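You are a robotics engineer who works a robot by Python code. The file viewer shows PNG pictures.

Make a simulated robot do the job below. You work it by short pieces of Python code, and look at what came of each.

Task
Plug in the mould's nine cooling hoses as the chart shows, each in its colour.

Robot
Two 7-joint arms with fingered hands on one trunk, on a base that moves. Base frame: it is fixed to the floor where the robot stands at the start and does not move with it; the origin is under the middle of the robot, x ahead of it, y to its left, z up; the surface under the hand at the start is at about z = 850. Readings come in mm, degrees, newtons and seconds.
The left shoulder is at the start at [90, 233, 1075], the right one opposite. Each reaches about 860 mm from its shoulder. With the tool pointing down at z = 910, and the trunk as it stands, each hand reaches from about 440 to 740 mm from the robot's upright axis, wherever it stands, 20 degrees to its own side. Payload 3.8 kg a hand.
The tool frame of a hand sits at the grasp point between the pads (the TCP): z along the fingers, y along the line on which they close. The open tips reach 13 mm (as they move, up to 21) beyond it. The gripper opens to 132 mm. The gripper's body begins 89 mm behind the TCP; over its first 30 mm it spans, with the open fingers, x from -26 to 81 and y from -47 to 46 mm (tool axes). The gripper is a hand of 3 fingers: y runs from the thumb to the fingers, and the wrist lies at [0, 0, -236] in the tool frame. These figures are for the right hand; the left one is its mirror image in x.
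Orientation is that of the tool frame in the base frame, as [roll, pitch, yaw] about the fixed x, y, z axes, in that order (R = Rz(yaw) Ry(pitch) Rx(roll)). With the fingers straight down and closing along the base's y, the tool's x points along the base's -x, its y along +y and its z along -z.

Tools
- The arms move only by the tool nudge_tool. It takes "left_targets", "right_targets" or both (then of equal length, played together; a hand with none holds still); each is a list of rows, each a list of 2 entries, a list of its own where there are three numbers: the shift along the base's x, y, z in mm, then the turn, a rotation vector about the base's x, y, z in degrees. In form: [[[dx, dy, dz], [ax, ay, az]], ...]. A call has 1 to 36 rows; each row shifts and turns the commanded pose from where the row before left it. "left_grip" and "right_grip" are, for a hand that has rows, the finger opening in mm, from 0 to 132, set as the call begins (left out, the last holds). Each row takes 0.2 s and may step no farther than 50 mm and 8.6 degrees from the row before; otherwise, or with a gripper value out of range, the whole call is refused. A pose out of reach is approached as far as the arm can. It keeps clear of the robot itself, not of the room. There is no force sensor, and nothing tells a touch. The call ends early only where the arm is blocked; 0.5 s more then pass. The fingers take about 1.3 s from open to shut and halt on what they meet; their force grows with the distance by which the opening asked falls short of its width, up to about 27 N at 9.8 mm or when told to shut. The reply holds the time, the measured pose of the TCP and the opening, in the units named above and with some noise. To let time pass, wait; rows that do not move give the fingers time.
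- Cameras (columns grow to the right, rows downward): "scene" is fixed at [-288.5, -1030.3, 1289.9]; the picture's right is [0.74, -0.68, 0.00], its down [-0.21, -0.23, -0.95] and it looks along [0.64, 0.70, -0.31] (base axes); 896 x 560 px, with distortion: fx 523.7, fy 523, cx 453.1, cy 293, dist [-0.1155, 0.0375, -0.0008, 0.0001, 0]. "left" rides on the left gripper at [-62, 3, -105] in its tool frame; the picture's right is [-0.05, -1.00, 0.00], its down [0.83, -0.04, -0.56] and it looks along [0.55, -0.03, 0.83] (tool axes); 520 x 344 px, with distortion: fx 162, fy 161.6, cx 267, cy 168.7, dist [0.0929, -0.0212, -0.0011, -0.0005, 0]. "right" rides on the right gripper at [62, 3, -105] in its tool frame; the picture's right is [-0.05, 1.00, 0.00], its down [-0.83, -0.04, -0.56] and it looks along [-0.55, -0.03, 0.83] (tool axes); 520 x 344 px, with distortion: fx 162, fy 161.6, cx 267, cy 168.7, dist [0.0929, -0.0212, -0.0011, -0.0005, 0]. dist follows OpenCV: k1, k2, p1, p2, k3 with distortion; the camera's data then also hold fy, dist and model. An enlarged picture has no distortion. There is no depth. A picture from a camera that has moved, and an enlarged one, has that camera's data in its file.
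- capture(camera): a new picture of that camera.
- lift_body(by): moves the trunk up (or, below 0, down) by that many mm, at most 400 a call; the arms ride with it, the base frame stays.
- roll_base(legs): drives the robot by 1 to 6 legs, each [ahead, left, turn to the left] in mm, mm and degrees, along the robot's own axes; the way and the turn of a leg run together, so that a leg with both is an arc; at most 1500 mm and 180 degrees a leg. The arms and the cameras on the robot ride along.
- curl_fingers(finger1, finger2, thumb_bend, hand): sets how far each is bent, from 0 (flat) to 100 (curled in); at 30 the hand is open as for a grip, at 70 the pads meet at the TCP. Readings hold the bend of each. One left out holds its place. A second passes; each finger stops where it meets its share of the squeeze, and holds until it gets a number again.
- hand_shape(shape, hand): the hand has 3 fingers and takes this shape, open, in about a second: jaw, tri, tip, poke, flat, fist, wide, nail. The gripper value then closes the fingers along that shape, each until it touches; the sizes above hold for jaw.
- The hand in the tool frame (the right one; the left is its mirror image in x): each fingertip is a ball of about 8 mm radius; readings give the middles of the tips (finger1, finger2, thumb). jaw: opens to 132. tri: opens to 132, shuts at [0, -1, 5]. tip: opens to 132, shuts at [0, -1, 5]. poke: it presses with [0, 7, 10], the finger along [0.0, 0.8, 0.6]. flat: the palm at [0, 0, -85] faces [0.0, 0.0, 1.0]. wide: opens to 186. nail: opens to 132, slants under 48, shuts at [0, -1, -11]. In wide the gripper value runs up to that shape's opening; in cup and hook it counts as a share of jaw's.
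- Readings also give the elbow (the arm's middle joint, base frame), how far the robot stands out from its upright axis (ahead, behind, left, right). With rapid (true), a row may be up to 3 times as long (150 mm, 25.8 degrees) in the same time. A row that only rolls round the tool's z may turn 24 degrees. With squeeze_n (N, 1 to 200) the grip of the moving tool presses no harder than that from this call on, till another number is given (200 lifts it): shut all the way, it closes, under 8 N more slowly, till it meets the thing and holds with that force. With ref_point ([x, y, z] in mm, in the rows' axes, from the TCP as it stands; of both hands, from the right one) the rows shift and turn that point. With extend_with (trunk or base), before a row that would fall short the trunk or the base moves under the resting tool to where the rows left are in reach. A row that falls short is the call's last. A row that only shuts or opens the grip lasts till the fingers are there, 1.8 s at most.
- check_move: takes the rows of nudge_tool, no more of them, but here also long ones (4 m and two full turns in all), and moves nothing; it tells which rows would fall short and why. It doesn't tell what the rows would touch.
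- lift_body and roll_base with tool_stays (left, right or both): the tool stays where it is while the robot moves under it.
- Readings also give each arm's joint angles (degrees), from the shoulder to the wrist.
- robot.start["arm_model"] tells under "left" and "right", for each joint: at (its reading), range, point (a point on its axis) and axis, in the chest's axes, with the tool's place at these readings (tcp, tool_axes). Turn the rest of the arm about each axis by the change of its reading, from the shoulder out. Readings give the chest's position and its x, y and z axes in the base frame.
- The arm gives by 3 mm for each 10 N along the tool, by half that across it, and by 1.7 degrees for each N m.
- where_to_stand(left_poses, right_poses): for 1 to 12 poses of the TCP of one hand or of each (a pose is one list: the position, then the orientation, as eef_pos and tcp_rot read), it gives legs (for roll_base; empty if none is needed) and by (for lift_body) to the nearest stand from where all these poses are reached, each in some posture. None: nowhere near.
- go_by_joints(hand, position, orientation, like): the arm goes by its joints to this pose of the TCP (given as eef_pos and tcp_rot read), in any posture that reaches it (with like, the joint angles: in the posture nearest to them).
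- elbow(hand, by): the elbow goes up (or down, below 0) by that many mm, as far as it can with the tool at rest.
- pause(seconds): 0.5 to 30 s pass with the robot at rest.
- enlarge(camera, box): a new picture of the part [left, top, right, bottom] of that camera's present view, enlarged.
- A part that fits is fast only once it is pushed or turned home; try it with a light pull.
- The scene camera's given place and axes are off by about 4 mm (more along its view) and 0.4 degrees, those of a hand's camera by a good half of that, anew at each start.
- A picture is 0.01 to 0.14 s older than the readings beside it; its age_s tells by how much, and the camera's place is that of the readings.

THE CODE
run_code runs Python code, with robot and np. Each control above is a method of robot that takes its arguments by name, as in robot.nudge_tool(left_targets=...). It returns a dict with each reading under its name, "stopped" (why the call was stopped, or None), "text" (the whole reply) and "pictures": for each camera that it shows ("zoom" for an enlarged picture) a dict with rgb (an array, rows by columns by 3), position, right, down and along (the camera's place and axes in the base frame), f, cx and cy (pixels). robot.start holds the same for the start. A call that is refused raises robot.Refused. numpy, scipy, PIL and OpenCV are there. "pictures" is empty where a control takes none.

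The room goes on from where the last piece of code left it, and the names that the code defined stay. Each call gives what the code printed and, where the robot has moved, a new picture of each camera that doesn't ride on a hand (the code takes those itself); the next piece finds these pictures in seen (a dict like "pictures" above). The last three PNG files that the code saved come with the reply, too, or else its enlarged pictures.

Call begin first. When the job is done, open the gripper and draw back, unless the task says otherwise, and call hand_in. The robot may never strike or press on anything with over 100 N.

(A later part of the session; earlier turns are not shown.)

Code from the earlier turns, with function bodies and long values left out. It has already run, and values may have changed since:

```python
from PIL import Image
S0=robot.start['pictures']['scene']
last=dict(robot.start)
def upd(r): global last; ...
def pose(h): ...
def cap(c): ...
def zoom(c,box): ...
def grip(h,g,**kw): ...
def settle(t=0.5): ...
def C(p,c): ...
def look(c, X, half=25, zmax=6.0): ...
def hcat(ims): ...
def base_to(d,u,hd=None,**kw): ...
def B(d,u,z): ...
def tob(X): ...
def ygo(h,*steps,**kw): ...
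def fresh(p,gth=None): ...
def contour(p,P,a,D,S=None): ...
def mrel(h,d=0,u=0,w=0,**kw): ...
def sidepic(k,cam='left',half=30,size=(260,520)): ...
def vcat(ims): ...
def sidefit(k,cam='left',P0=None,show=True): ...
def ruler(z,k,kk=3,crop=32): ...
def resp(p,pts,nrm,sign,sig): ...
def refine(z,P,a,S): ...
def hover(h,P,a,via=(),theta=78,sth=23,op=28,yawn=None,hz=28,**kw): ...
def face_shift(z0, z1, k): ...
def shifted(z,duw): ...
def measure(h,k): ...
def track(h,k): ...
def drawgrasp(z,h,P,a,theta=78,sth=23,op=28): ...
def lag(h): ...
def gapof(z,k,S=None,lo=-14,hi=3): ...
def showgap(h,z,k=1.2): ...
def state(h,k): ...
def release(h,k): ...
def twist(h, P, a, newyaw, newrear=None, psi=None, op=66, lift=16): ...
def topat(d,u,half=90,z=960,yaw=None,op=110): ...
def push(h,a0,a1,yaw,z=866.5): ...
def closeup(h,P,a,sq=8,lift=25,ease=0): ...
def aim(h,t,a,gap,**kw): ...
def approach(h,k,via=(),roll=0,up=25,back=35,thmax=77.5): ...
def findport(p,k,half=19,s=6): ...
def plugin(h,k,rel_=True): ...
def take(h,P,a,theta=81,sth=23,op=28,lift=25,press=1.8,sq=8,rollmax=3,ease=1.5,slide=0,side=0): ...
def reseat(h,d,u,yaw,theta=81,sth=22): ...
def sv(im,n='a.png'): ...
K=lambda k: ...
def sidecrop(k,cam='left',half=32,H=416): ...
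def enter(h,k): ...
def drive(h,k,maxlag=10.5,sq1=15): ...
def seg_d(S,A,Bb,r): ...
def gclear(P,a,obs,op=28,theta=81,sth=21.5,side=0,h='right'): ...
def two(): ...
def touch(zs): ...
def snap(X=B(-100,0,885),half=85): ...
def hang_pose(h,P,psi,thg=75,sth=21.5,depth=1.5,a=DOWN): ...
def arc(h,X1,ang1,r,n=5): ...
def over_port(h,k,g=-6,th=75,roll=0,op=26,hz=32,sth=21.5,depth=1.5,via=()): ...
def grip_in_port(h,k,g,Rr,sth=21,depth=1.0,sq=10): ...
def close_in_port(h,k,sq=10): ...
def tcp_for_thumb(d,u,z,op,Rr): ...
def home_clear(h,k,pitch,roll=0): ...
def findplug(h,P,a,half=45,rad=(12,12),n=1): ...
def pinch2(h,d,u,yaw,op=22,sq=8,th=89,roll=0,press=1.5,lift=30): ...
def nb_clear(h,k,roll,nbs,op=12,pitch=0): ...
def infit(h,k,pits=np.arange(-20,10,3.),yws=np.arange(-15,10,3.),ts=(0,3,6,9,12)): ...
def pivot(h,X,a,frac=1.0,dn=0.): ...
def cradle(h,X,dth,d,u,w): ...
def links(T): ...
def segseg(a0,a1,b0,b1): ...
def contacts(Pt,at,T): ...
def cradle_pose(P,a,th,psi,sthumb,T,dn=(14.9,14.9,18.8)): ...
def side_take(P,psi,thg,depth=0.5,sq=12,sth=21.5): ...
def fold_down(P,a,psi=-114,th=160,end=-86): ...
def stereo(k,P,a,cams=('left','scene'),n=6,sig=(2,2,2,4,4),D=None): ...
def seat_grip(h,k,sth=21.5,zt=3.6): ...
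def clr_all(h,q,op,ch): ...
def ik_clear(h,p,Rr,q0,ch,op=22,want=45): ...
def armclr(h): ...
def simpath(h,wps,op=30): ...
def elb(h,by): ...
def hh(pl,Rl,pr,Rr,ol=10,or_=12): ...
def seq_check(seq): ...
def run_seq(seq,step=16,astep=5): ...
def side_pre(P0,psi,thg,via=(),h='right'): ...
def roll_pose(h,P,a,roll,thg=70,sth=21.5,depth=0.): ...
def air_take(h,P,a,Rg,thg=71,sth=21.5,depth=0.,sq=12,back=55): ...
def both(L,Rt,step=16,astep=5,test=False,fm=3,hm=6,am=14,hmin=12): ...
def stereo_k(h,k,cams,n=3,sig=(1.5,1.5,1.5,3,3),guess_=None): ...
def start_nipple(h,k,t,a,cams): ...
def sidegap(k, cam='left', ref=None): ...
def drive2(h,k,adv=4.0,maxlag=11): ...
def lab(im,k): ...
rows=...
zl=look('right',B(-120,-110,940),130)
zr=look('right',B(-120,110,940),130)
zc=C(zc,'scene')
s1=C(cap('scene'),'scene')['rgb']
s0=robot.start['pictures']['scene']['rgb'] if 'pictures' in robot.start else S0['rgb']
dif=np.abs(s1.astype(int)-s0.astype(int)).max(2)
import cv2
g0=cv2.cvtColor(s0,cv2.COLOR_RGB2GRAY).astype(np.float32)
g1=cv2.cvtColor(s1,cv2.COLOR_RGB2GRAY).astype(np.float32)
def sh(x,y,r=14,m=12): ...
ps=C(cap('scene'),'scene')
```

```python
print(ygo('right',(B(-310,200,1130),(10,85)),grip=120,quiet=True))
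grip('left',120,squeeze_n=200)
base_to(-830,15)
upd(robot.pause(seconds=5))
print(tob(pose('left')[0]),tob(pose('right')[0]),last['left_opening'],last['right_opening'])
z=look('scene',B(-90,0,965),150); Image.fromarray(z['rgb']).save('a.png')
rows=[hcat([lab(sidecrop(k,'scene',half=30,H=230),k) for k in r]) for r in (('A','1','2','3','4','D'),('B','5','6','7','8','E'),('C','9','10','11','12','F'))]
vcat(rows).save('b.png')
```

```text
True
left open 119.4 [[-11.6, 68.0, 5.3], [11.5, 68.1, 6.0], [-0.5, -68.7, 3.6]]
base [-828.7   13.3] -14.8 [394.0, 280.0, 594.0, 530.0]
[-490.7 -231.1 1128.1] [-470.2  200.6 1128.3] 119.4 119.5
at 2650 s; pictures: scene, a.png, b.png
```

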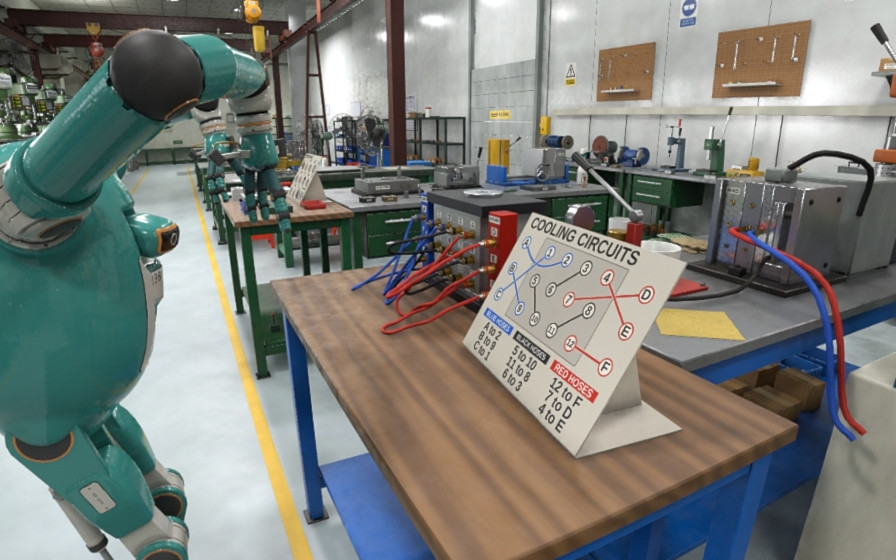

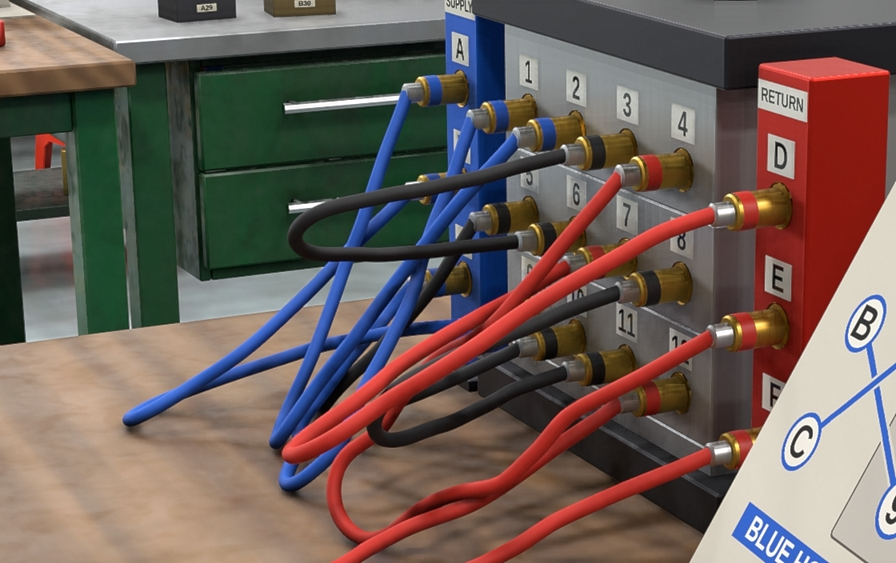

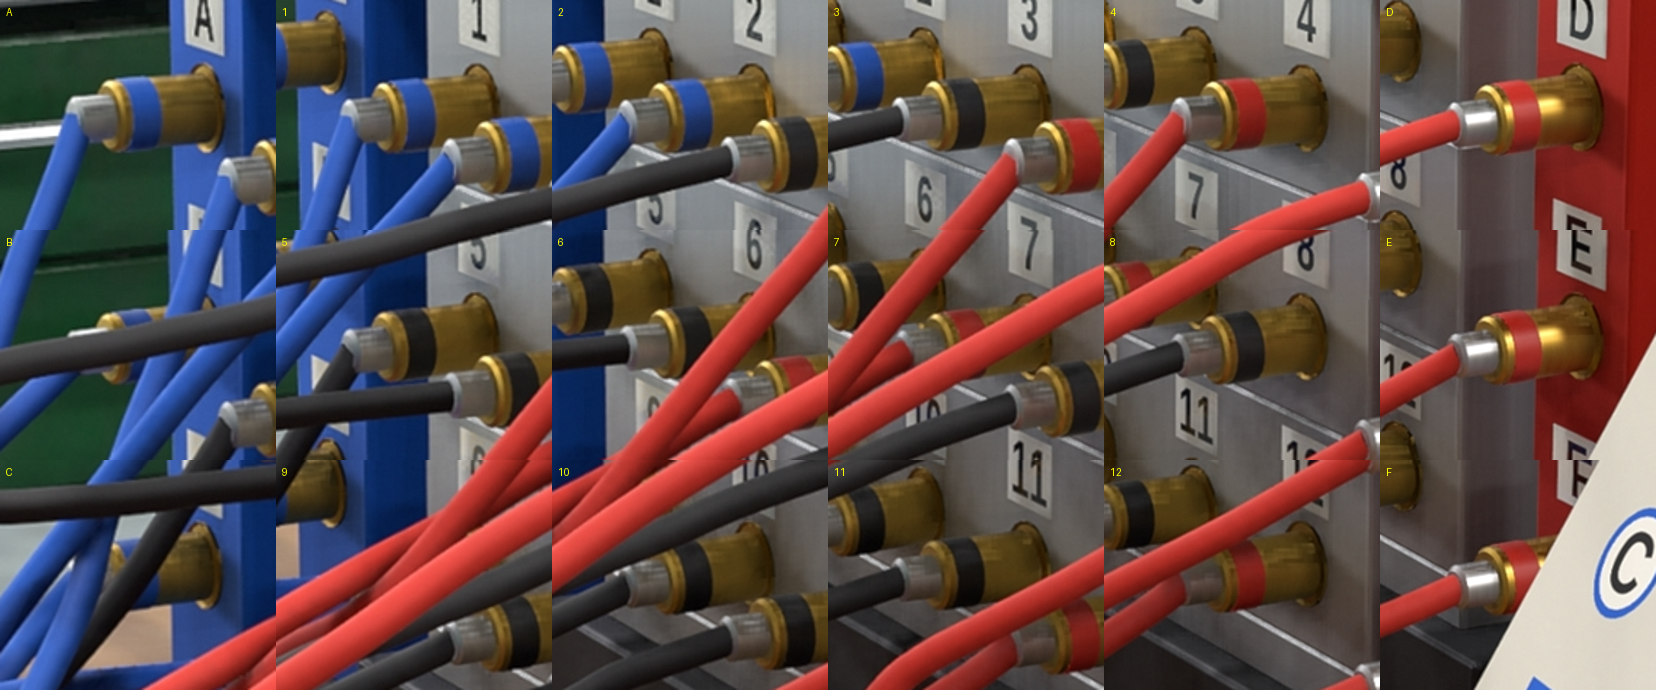

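Request:
hand_in()

```text
Handed in.
```

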